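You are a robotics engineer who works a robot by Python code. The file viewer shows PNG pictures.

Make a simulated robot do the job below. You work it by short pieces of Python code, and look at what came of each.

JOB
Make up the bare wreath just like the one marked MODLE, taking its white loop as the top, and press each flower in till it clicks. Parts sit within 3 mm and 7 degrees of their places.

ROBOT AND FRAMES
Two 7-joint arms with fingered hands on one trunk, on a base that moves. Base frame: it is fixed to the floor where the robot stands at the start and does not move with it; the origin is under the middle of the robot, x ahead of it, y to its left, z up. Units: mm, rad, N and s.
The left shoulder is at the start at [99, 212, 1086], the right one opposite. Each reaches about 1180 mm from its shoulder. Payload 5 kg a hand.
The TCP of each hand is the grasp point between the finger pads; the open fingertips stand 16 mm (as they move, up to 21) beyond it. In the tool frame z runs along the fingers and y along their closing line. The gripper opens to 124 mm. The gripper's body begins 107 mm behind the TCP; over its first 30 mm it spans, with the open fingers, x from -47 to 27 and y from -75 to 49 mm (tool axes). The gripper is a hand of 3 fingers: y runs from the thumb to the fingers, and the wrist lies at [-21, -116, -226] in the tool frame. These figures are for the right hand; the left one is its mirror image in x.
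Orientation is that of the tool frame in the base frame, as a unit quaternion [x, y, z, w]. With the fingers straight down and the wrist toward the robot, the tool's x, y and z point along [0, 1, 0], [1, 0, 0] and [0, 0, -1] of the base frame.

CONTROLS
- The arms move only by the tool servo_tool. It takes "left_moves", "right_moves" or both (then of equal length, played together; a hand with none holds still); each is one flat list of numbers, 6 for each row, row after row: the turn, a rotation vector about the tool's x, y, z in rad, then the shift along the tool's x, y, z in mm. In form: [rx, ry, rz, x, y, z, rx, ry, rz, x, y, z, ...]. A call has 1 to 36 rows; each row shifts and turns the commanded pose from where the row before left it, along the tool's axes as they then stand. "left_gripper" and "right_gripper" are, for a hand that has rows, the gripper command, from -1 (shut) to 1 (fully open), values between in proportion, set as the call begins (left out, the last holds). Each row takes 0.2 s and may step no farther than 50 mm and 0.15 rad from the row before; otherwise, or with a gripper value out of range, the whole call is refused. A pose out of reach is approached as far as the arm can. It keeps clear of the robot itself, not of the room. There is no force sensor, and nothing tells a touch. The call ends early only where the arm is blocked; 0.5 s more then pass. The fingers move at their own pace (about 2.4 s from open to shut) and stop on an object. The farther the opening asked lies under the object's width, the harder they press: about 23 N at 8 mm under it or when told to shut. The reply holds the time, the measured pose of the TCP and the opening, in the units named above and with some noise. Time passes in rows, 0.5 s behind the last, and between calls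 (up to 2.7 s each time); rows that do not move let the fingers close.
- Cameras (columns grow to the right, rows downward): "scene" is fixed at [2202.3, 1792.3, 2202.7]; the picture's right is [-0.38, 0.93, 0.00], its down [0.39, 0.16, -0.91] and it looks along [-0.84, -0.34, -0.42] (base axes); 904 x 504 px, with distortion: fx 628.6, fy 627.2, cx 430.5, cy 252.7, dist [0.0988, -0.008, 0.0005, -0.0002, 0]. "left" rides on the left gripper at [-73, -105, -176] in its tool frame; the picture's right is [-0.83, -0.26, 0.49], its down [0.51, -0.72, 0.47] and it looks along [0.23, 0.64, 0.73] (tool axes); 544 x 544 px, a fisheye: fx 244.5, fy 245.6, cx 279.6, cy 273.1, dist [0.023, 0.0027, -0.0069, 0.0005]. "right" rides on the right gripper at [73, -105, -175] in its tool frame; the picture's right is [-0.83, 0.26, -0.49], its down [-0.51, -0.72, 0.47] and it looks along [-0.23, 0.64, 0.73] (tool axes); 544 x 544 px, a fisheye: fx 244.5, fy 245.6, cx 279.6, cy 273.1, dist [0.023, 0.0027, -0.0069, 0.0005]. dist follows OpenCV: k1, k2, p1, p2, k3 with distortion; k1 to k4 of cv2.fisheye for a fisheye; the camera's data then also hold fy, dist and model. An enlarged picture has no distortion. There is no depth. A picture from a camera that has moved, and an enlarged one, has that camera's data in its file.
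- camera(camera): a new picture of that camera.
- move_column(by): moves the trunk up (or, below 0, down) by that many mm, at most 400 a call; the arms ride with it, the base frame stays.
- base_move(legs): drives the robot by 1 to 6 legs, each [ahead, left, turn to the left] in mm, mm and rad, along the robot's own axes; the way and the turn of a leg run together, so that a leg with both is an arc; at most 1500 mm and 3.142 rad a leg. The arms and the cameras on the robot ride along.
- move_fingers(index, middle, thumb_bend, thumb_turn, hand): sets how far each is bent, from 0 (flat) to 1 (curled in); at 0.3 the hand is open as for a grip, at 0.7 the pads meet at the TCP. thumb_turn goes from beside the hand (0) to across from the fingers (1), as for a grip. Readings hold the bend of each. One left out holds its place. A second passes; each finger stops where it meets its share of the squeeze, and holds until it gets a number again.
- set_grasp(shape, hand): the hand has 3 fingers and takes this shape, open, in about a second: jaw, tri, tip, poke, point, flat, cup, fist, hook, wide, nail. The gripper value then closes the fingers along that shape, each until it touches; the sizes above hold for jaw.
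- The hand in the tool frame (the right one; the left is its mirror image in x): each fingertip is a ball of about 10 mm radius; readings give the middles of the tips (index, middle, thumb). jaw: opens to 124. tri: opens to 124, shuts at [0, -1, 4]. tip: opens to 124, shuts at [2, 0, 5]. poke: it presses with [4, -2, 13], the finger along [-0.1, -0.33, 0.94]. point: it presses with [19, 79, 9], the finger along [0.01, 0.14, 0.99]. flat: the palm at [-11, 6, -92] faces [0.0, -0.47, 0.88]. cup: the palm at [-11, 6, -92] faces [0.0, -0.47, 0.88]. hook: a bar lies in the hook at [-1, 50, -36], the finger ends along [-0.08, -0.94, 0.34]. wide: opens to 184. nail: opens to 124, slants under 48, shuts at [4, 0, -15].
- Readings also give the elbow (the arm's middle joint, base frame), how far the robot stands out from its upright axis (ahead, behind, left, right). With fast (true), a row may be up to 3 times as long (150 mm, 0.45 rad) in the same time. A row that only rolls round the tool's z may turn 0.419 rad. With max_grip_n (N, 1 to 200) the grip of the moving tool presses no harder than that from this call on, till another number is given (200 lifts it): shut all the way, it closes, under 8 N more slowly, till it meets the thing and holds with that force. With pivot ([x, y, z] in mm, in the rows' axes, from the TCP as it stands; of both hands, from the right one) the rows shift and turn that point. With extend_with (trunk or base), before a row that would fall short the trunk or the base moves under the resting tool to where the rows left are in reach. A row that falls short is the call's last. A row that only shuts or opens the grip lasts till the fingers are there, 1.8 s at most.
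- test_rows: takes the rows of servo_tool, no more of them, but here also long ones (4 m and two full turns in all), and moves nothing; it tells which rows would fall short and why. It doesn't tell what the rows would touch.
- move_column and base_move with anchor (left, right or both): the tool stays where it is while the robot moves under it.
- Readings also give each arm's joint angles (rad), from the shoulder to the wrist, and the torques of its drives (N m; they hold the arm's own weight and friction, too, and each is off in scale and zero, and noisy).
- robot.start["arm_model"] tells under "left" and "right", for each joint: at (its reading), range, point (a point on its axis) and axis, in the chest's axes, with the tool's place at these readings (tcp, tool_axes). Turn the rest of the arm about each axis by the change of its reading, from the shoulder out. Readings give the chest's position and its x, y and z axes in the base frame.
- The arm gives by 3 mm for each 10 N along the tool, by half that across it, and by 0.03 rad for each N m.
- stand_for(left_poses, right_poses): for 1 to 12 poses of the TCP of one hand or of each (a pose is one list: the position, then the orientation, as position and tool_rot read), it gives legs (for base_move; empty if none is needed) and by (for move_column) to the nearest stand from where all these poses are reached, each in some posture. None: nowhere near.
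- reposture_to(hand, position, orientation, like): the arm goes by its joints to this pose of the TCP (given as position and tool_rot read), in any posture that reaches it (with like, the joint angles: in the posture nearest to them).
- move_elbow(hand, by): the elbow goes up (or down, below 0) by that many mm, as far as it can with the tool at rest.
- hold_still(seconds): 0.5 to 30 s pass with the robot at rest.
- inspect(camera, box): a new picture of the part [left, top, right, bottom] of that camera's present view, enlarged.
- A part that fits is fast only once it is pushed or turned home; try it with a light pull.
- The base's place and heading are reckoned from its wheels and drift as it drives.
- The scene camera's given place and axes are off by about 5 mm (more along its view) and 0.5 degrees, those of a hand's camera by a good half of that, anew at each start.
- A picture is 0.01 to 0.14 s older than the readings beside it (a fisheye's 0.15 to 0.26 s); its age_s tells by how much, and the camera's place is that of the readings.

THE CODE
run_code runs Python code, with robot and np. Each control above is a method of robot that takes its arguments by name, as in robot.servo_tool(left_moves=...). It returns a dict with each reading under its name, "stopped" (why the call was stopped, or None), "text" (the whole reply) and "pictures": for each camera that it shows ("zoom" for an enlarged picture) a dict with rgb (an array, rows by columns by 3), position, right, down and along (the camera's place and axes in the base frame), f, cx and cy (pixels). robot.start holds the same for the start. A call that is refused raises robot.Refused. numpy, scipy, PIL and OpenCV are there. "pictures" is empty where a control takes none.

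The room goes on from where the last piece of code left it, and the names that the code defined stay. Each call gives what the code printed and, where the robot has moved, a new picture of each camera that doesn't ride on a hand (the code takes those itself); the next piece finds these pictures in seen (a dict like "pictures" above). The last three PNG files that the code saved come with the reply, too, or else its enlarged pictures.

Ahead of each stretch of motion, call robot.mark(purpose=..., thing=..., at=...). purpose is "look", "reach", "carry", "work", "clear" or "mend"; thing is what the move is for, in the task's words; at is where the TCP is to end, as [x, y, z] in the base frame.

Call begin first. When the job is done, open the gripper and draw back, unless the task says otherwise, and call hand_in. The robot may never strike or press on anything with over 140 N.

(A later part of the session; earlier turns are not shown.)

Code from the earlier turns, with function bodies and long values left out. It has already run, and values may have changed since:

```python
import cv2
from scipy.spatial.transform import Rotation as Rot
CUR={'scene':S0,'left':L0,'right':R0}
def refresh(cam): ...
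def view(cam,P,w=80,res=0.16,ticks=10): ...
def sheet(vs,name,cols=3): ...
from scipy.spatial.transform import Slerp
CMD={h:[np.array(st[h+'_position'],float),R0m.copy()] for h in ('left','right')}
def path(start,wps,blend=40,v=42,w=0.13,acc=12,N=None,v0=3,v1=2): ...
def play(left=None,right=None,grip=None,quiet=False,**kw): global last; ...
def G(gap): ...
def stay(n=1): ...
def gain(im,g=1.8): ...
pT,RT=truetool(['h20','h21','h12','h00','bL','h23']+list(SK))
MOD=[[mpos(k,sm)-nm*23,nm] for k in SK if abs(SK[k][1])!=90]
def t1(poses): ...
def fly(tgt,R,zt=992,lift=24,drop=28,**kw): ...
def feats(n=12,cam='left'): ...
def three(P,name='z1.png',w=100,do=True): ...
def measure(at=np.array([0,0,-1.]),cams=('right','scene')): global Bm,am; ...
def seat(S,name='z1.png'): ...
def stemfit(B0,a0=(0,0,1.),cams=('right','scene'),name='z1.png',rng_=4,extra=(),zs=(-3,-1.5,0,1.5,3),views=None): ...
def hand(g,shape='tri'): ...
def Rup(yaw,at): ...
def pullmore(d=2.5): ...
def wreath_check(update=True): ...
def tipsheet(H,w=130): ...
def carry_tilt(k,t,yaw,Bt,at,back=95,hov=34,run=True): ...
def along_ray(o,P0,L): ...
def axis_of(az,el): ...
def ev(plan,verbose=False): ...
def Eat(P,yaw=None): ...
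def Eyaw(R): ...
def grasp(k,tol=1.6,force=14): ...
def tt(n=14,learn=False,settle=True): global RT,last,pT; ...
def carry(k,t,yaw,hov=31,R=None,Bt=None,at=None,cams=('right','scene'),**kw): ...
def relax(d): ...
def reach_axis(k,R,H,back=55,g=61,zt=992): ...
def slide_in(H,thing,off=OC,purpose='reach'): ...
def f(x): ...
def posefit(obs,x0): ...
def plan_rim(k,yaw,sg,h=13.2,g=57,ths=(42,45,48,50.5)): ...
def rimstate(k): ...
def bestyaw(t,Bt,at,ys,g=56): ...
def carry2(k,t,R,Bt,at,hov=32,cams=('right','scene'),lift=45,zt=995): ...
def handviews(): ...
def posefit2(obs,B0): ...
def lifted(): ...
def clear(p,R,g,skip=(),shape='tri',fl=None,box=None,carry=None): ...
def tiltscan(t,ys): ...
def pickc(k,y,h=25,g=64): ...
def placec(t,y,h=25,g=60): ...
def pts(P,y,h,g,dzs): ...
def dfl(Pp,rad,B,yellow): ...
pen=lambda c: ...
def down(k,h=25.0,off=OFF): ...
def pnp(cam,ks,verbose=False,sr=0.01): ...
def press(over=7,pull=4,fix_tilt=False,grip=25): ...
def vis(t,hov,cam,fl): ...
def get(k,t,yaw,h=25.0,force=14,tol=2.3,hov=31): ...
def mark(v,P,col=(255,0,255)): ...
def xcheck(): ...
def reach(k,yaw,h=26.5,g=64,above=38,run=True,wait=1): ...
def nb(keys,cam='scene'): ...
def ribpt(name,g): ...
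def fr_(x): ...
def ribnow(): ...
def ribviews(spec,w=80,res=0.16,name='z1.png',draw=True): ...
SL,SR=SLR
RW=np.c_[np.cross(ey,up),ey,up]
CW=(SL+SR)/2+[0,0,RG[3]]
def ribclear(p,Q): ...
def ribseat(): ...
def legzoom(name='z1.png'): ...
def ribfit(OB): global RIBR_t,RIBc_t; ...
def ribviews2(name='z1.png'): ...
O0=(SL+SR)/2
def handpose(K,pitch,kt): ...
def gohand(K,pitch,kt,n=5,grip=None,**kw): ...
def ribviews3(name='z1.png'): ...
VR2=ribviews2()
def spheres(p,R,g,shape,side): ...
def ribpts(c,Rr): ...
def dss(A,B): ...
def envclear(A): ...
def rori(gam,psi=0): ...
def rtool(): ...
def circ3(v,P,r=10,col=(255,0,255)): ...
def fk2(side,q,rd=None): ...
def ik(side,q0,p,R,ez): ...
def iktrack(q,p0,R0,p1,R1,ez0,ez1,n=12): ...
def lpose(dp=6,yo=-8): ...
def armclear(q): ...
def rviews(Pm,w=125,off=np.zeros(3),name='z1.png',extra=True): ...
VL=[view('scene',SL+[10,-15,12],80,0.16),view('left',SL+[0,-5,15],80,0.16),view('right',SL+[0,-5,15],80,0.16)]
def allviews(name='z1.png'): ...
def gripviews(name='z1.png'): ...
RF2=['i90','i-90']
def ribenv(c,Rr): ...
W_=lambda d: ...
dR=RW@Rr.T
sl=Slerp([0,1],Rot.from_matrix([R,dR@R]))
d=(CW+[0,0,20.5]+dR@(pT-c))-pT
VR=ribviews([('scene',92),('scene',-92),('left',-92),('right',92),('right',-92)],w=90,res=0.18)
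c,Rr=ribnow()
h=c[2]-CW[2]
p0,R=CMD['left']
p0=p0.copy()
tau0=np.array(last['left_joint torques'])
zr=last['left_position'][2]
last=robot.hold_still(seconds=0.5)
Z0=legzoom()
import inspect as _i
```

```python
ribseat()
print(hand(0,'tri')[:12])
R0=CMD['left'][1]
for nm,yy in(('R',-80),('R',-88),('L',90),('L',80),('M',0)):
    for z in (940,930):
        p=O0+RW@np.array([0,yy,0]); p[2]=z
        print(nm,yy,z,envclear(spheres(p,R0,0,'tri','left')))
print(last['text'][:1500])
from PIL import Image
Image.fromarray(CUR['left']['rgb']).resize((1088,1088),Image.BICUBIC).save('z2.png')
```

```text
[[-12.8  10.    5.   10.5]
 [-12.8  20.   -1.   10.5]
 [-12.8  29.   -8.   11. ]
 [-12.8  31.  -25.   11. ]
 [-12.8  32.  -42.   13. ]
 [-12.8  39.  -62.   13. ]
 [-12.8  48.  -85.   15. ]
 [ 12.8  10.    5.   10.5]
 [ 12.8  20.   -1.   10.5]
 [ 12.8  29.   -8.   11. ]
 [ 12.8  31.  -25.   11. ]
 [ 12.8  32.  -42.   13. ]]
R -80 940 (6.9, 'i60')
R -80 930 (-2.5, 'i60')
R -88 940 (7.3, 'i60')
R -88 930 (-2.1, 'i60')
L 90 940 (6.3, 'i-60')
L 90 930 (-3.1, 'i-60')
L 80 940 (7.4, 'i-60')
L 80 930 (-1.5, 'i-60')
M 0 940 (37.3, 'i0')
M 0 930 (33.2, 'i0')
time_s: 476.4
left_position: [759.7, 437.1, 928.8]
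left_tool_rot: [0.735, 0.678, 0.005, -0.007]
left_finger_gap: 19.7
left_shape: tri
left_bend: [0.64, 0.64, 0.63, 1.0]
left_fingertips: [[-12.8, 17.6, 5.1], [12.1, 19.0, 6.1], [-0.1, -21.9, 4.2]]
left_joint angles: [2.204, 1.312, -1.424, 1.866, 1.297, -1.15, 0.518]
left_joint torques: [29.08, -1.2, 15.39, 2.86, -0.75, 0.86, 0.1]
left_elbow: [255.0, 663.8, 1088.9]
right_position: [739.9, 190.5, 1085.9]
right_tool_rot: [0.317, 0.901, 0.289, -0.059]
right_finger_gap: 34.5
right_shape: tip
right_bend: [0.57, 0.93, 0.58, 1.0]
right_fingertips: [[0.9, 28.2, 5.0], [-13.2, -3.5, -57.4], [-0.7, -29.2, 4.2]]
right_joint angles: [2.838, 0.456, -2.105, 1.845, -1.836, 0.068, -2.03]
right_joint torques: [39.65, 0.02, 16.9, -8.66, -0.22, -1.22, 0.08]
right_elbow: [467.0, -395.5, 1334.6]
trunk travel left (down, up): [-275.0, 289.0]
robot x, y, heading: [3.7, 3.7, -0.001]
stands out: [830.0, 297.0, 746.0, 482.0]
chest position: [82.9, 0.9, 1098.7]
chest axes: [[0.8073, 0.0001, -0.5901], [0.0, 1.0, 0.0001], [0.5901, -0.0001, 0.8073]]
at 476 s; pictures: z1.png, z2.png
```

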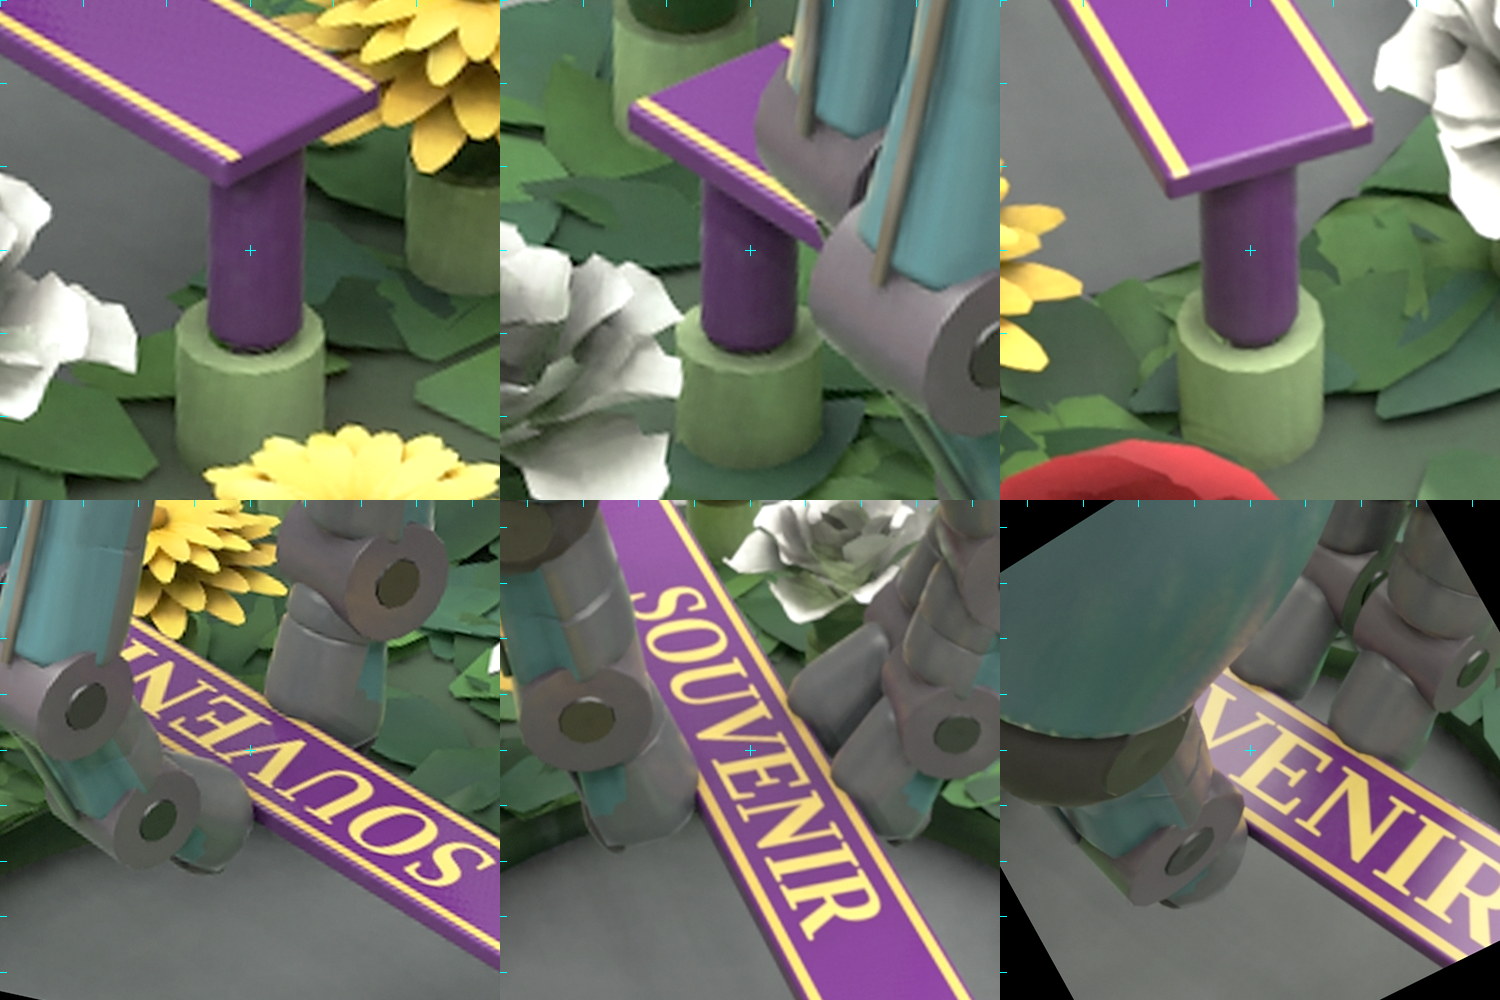

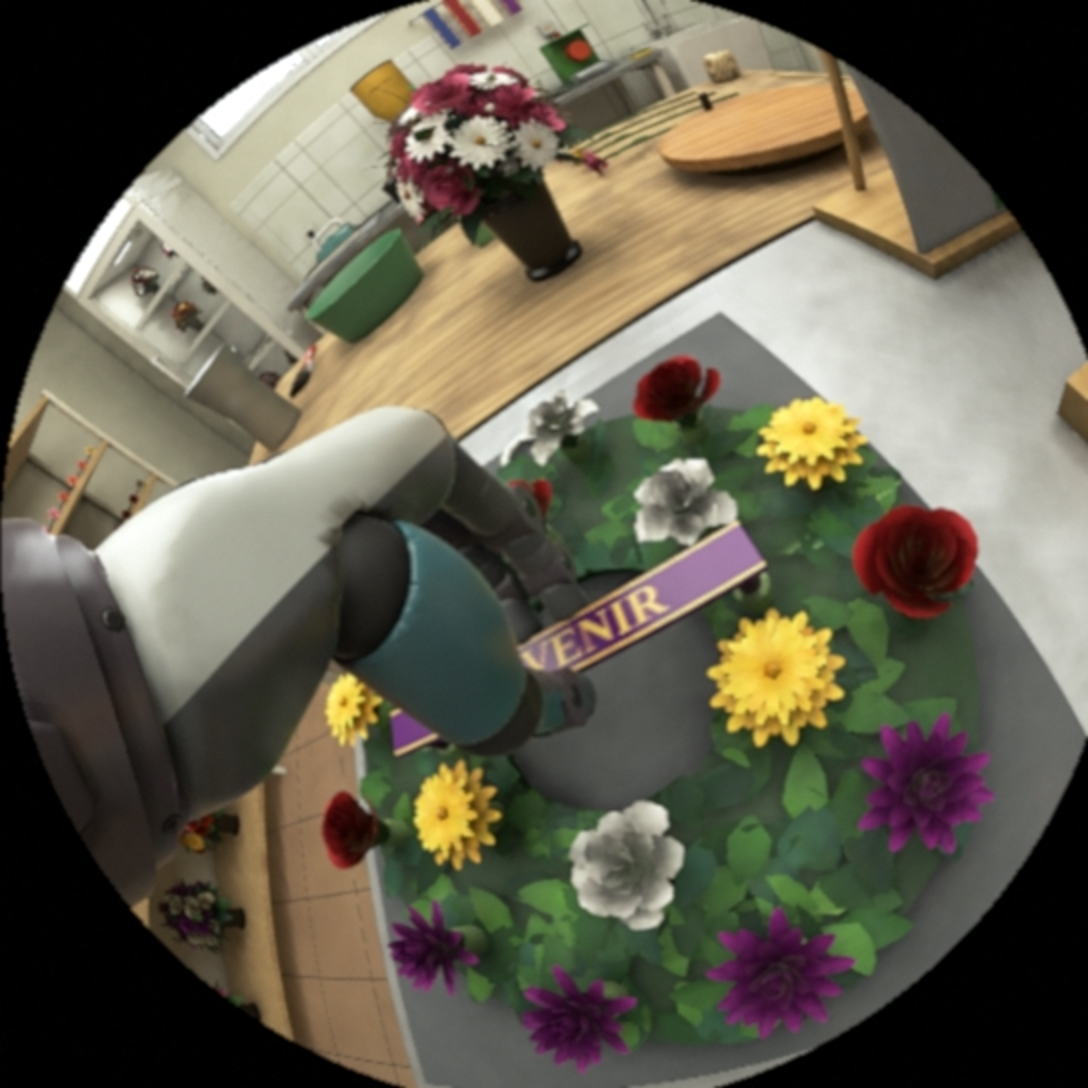

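```python
R0=CMD['left'][1].copy(); p0=CMD['left'][0].copy()
def PW(x,y,z):
    p=O0+RW@np.array([x,y,0.]); p[2]=z; return p
OFF=np.array([0.3,-2.0,0.9])
tgt=PW(-2,-80,950)-OFF
rowsA=stay(3)+path(CMD['left'],[(p0+[0,0,18],R0),(PW(-1,-14,954)-OFF,R0)],blend=8,v=14,acc=5,v1=8)
print(len(rowsA),t1(rowsA))
robot.mark(purpose='reach',thing='ribbon (top, over its right leg)',at=[float(v) for v in PW(-2,-80,940)])
r=play(left=rowsA,grip=G(38))
rowsB=path(CMD['left'],[(PW(-2,-55,956)-OFF,R0),(tgt,R0)],blend=20,v=22,acc=8,v0=6)
print(len(rowsB))
r=play(left=rowsB,grip=-1,max_grip_n=200)
tt(settle=False)
refresh('scene');refresh('right');ribseat();print(last['left_fingertips'])
```

```text
7 every row is in reach
t 479.3 stop None left pos [755.2 429.7 955.4] err [-1.95 -1.25  2.3 ] rot err deg [-0.23  0.19 -0.1 ] gap 36.3 
  tips [[-12.8, 28.8, 5.3], [11.9, 29.5, 5.0], [0.4, -29.6, 4.3]] bend [0.57, 0.58, 0.58, 1.0] 
  q [2.225, 1.3, -1.395, 1.873, 1.311, -1.201, 0.527] elbow [260.1, 662.6, 1096.0] chest z 1098.6 
  tau [30.01, -2.14, 16.67, 1.22, -1.11, 1.04, 0.23]
6
t 481.0 stop None left pos [749.5 364.7 951.7] err [-0.14 -0.67  2.6 ] rot err deg [-0.23  0.19  0.06] gap 0.2 
  tips [[-12.0, 4.9, 4.7], [12.7, 7.5, 4.2], [-0.3, -7.2, 2.4]] bend [0.7, 0.71, 0.7, 1.0] 
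  q [2.218, 1.239, -1.398, 1.958, 1.246, -1.239, 0.675] elbow [288.6, 651.9, 1099.8] chest z 1100.1 
  tau [32.01, -2.06, 16.94, 2.29, -1.05, 1.36, 0.09]
 pnp left no points; last correction kept
 true [750.11 365.05 948.68] true-read [ 0.83  0.62 -1.17] true-cmd [ 0.48 -0.32 -0.42] rot true-cmd deg [-0.04  0.41 -0.27]
[[-12.0, 4.9, 4.7], [12.7, 7.5, 4.2], [-0.3, -7.2, 2.4]]
at 481 s; pictures: scene, z1.png
```

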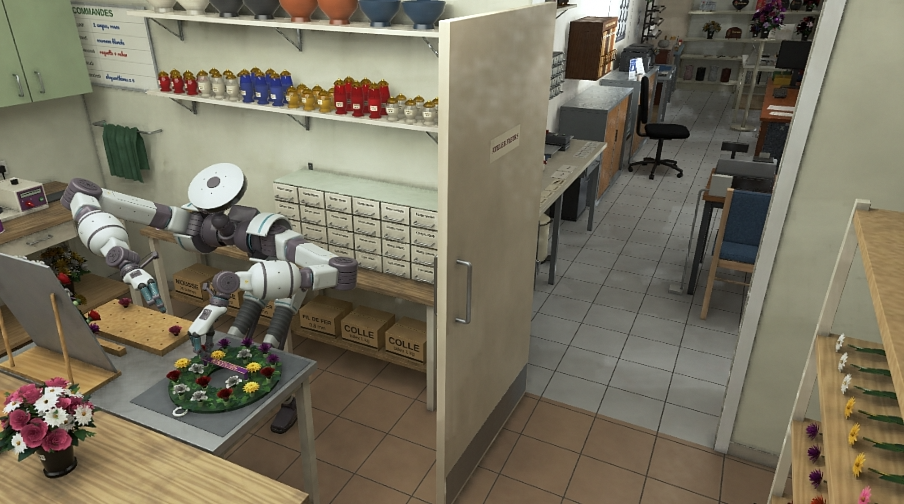

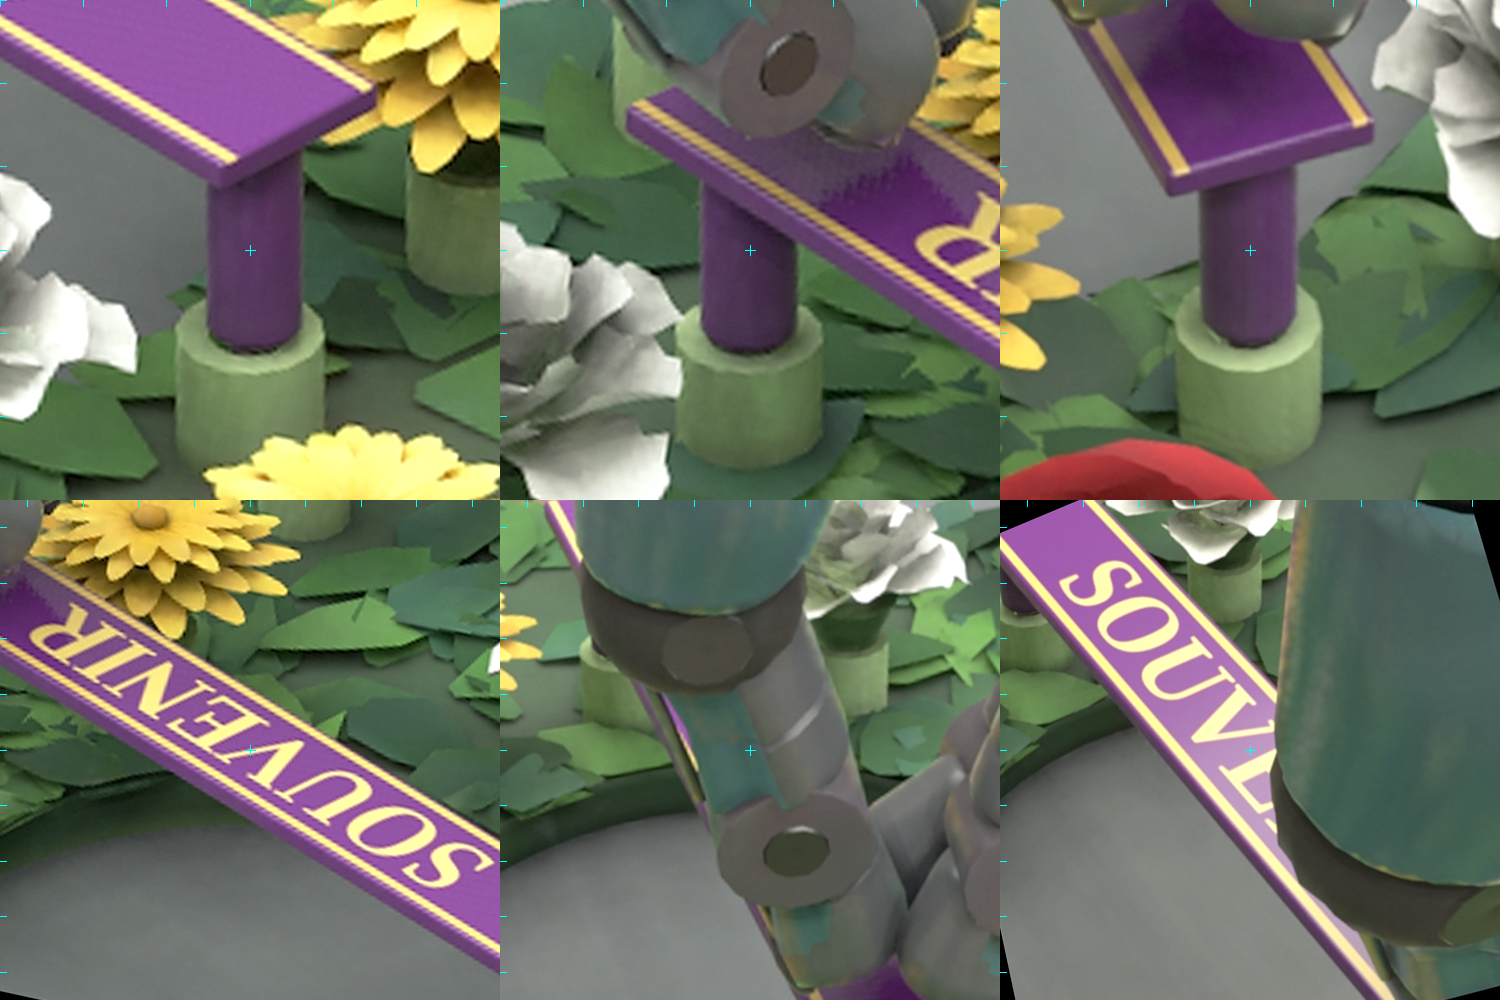

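```python
P_=PW(0,-85,932)
ims=[gain(view(cm,P_,80,0.12)['im'],1.4) for cm in('scene','right')]
sheet(ims,'z1.png',2)
pr=np.array(last['left_position']); Rr=Rot.from_quat(last['left_tool_rot']).as_matrix() if 'Rot' in globals() else None
from scipy.spatial.transform import Rotation as _R
Rr=_R.from_quat(last['left_tool_rot']).as_matrix()
for t in last['left_fingertips']:
    w=pr+[0.8,0.6,-1.2]+Rr@np.array(t); print((RW.T@(w-O0))[:2].round(1),w[2].round(1))
```

```text
[  3.3 -89.9] 945.6
[  5.4 -65.1] 946.5
[ -9.  -78.5] 948.1
at 481 s; pictures: z1.png
```

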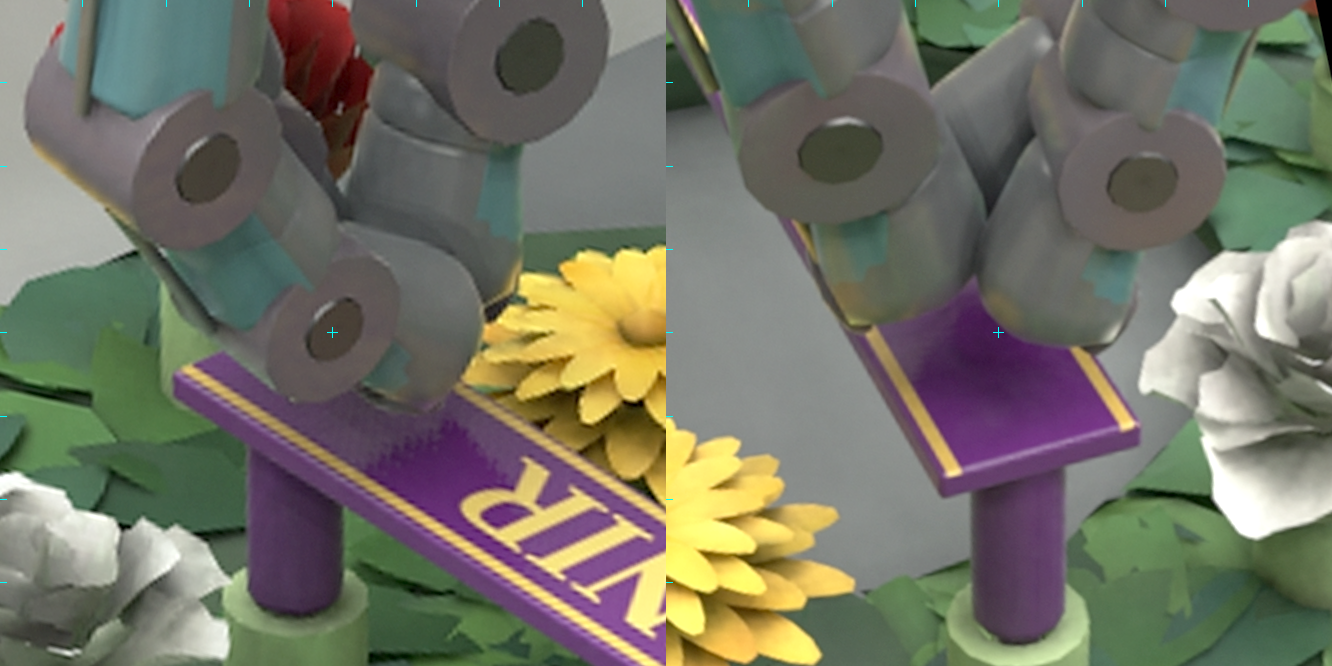

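```python
pA=CMD['left'][0].copy(); sh=RW@np.array([-2.5,0,0])
rows=[(pA+sh*f+[0,0,-d],R0) for f,d in((0.6,4),(1,8),(1,11),(1,14),(1,16.5),(1,19))]
robot.mark(purpose='work',thing='ribbon: press the right leg home',at=[float(v) for v in PW(-4,-80,939)])
r=play(left=rows)
refresh('scene');refresh('right');refresh('left');legzoom()
```

```text
t 482.8 stop None left pos [746.5 363.4 941.9] err [-0.65 -2.22 11.8 ] rot err deg [-0.66 -0.52  0.05] gap 0.2 
  tips [[-11.8, 4.9, 4.2], [13.7, 4.5, 4.6], [0.3, -4.1, 2.9]] bend [0.71, 0.71, 0.7, 1.0] 
  q [2.196, 1.25, -1.396, 1.972, 1.225, -1.213, 0.686] elbow [283.6, 653.0, 1092.0] chest z 1101.0 
  tau [18.74, -2.63, 5.12, 2.77, 0.15, -0.75, -0.3]
at 483 s; pictures: scene, z1.png
```

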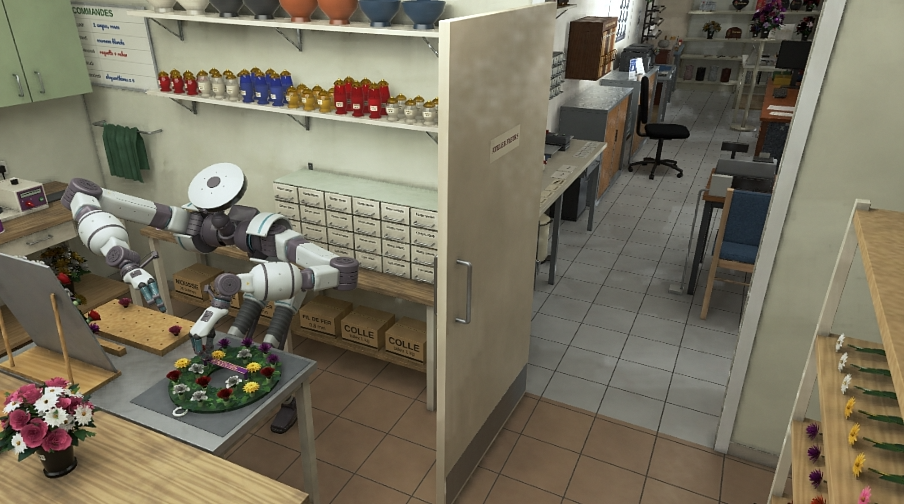

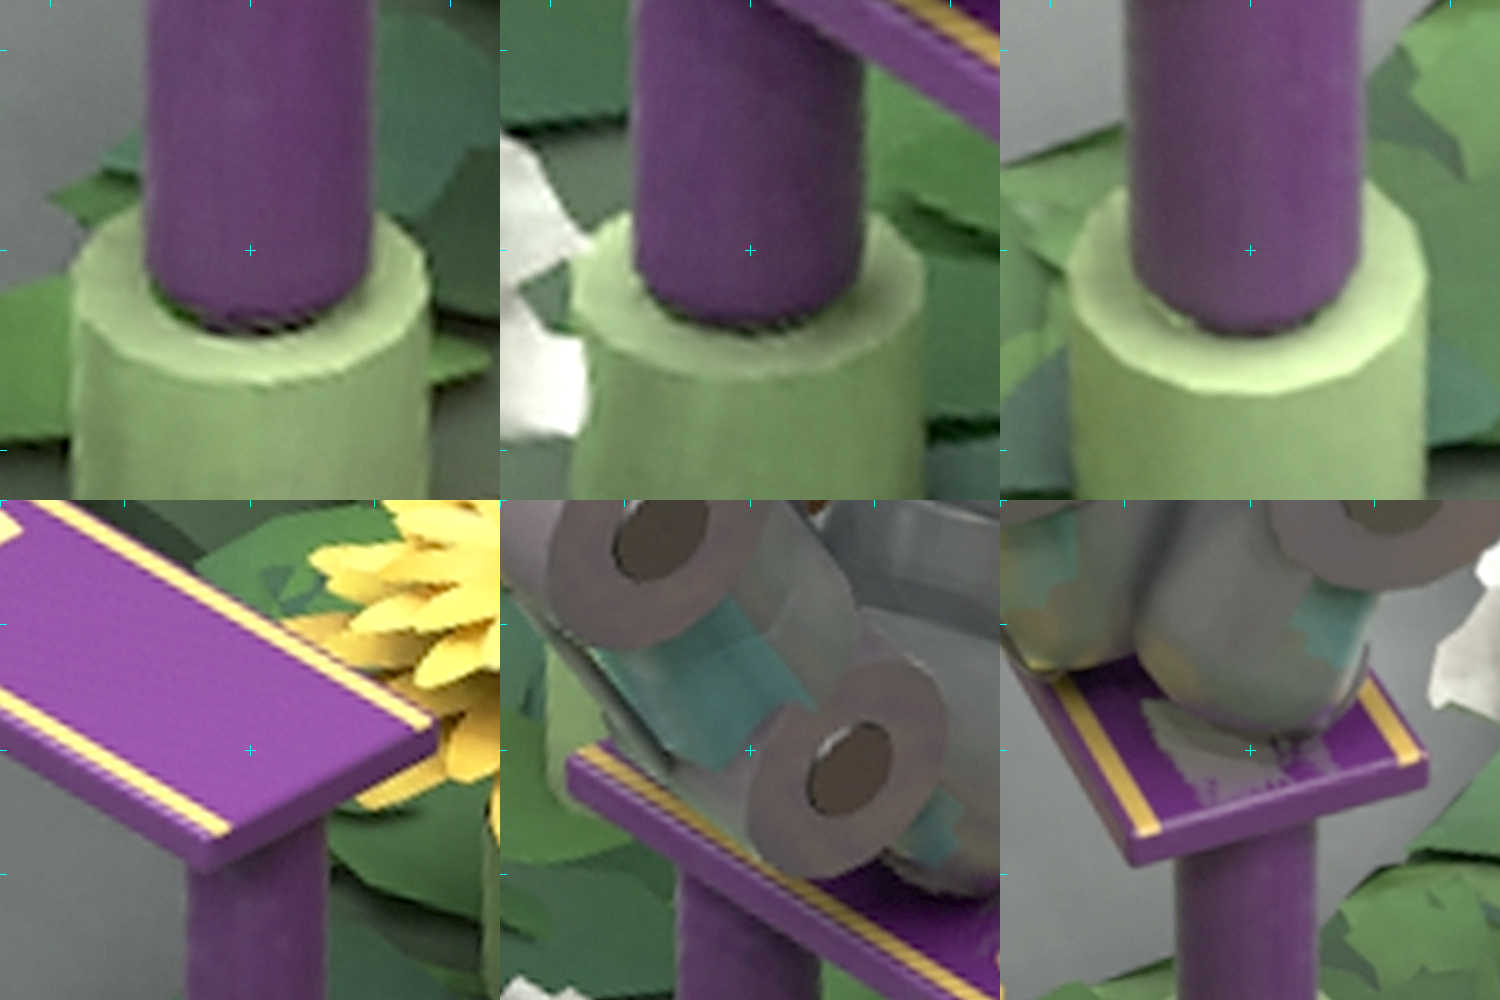

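```python
pB=CMD['left'][0].copy()
r=play(left=[(pB+[0,0,-d],R0) for d in (2,4,6)])
refresh('scene');refresh('right');refresh('left');legzoom()
```

```text
t 483.9 stop None left pos [746.1 363.6 941.9] err [-1.05 -2.02 17.8 ] rot err deg [-0.67 -0.85  0.05] gap 0.2 
  tips [[-11.8, 4.9, 4.2], [11.5, 5.1, 4.0], [0.3, -4.1, 2.9]] bend [0.71, 0.71, 0.7, 1.0] 
  q [2.19, 1.253, -1.395, 1.974, 1.22, -1.206, 0.689] elbow [282.1, 655.5, 1092.4] chest z 1100.4 
  tau [12.08, -2.3, -0.32, 4.66, 1.19, -1.91, -0.31]
at 484 s; pictures: scene, z1.png
```

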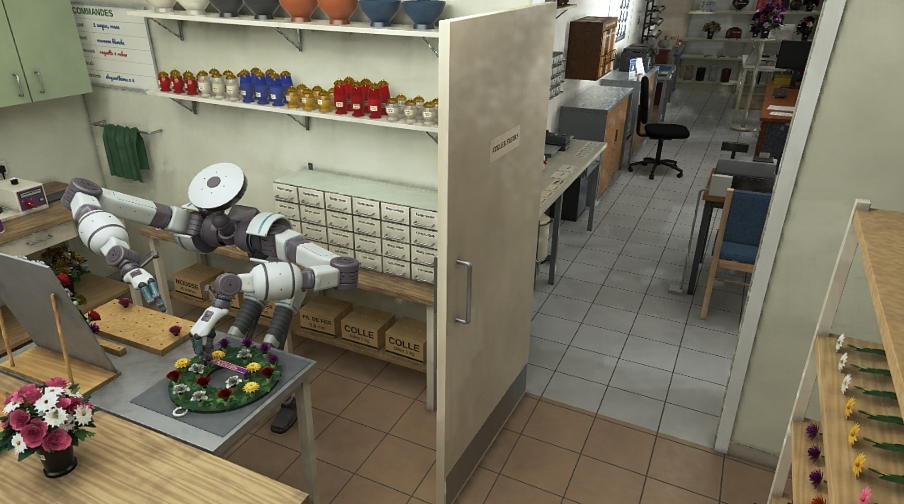

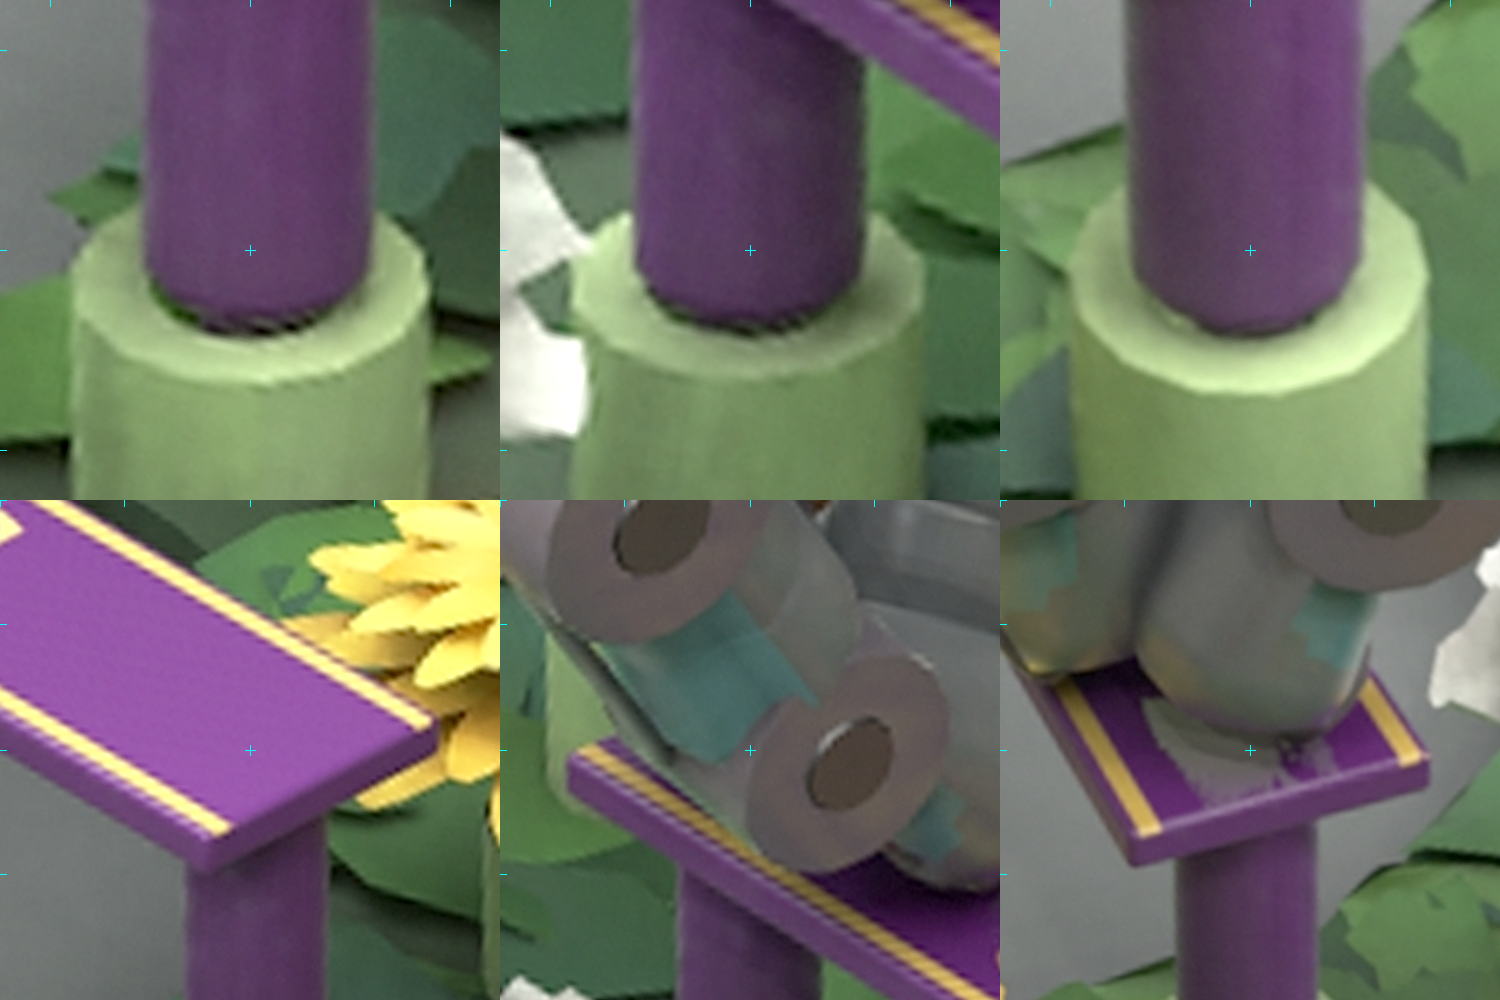

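```python
B=np.array([b for b,a in MOD]); print(len(B),B.mean(0),MOD[0][1]); print(B.round(0))
for cm in('left','right','scene'): print(cm,CUR[cm]['position'],CUR[cm]['along'])
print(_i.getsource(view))
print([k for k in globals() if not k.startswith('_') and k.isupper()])
```

```text
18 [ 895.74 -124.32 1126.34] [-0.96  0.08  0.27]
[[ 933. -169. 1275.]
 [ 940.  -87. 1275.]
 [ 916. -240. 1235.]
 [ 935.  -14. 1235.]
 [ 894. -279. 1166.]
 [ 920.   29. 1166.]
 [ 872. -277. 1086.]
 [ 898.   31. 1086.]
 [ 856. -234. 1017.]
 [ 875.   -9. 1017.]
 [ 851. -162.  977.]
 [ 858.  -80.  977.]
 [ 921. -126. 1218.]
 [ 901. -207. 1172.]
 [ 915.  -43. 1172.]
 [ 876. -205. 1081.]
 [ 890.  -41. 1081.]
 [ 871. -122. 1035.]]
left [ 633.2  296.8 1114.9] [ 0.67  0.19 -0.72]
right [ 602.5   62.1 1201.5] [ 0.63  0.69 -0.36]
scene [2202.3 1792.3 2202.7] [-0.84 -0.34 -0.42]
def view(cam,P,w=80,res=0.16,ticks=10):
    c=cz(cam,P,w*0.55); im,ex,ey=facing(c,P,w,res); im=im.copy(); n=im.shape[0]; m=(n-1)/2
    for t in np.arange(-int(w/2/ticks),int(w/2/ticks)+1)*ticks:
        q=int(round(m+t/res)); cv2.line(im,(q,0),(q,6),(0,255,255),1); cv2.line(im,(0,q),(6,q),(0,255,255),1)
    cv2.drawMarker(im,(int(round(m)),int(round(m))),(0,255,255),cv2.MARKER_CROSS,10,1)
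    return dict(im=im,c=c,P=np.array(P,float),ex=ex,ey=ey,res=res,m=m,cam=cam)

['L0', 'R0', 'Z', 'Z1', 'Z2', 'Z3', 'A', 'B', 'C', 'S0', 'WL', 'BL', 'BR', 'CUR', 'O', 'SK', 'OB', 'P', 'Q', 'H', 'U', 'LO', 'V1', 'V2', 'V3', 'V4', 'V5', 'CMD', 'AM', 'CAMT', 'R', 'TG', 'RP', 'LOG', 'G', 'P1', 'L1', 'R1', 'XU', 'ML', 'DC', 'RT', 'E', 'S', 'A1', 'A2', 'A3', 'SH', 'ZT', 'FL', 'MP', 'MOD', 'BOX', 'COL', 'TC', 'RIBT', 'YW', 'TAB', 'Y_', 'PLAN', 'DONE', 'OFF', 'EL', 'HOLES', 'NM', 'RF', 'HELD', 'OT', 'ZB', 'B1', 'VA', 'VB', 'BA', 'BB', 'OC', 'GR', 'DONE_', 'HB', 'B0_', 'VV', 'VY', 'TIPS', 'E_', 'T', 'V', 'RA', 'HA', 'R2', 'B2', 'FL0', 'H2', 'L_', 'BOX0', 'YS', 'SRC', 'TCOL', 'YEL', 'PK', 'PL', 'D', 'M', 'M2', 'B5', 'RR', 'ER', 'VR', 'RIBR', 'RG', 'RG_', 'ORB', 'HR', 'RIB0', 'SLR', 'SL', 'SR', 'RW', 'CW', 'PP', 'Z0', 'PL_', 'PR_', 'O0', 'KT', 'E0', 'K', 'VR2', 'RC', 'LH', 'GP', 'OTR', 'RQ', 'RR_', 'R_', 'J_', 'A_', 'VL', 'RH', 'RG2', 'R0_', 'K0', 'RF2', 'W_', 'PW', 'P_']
at 484 s; pictures: none, as the robot has not moved
```

```python
for k in ['Z0','VR','VR2','VL','KT','K','K0','E0','RIBR','RIB0','RIBT','ORB','PL_','PR_','SLR']:
    v=globals()[k]
    if isinstance(v,dict): print(k,'dict',list(v.keys())[:12])
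    elif isinstance(v,(list,tuple)): print(k,type(v),len(v),[getattr(x,'shape',type(x)) for x in v][:8])
    else: print(k,getattr(v,'shape',None),v if getattr(v,'size',99)<20 else '')
import os,glob
print(sorted(glob.glob('*.png'),key=os.path.getmtime)[-15:])
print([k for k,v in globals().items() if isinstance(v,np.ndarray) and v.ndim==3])
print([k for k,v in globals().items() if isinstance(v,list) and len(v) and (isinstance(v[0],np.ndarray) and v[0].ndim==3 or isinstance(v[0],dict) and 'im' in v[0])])
```

```text
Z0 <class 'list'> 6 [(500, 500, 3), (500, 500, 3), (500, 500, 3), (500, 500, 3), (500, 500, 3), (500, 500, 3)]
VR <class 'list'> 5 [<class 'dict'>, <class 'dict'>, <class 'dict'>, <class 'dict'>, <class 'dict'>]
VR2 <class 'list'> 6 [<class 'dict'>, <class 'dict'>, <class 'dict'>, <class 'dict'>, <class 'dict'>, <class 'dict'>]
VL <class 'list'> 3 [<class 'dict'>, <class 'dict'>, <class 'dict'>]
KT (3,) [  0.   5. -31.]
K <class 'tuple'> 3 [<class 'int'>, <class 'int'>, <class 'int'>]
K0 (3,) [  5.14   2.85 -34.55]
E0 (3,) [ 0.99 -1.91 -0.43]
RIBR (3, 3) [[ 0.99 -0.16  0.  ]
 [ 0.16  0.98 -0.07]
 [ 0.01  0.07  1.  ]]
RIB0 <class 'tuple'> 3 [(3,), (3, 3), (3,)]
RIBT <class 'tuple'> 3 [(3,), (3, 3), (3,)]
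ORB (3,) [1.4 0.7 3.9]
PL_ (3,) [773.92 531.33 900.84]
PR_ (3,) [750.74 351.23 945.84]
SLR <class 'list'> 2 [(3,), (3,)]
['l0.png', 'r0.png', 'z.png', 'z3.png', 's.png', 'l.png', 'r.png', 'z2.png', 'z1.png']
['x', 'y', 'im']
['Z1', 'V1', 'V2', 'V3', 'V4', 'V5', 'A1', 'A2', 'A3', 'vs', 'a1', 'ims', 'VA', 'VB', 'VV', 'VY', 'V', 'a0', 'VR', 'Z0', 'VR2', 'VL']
at 484 s; pictures: none, as the robot has not moved
```

```python
sheet(Z0,'z1.png',3)
sheet([cv2.resize(gain(v['im'],1.4),(500,500)) for v in VR2+VL],'z2.png',3)
sheet([cv2.resize(gain(v['im'],1.4),(500,500)) for v in VR],'z3.png',3)
for v in VR2+VL+VR: print(v['cam'],v['P'].round(0),v['res'],v['im'].shape)
```

```text
scene [786. 519. 891.] 0.2 (500, 500, 3)
scene [774. 349. 962.] 0.2 (500, 500, 3)
right [774. 349. 962.] 0.2 (500, 500, 3)
left [774. 349. 962.] 0.2 (500, 500, 3)
left [786. 519. 891.] 0.2 (500, 500, 3)
right [786. 519. 891.] 0.2 (500, 500, 3)
scene [779. 519. 903.] 0.16 (500, 500, 3)
left [769. 529. 906.] 0.16 (500, 500, 3)
right [769. 529. 906.] 0.16 (500, 500, 3)
scene [768. 534. 923.] 0.18 (500, 500, 3)
scene [750. 351. 924.] 0.18 (500, 500, 3)
left [750. 351. 924.] 0.18 (500, 500, 3)
right [768. 534. 923.] 0.18 (500, 500, 3)
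right [750. 351. 924.] 0.18 (500, 500, 3)
at 484 s; pictures: z1.png, z2.png, z3.png
```

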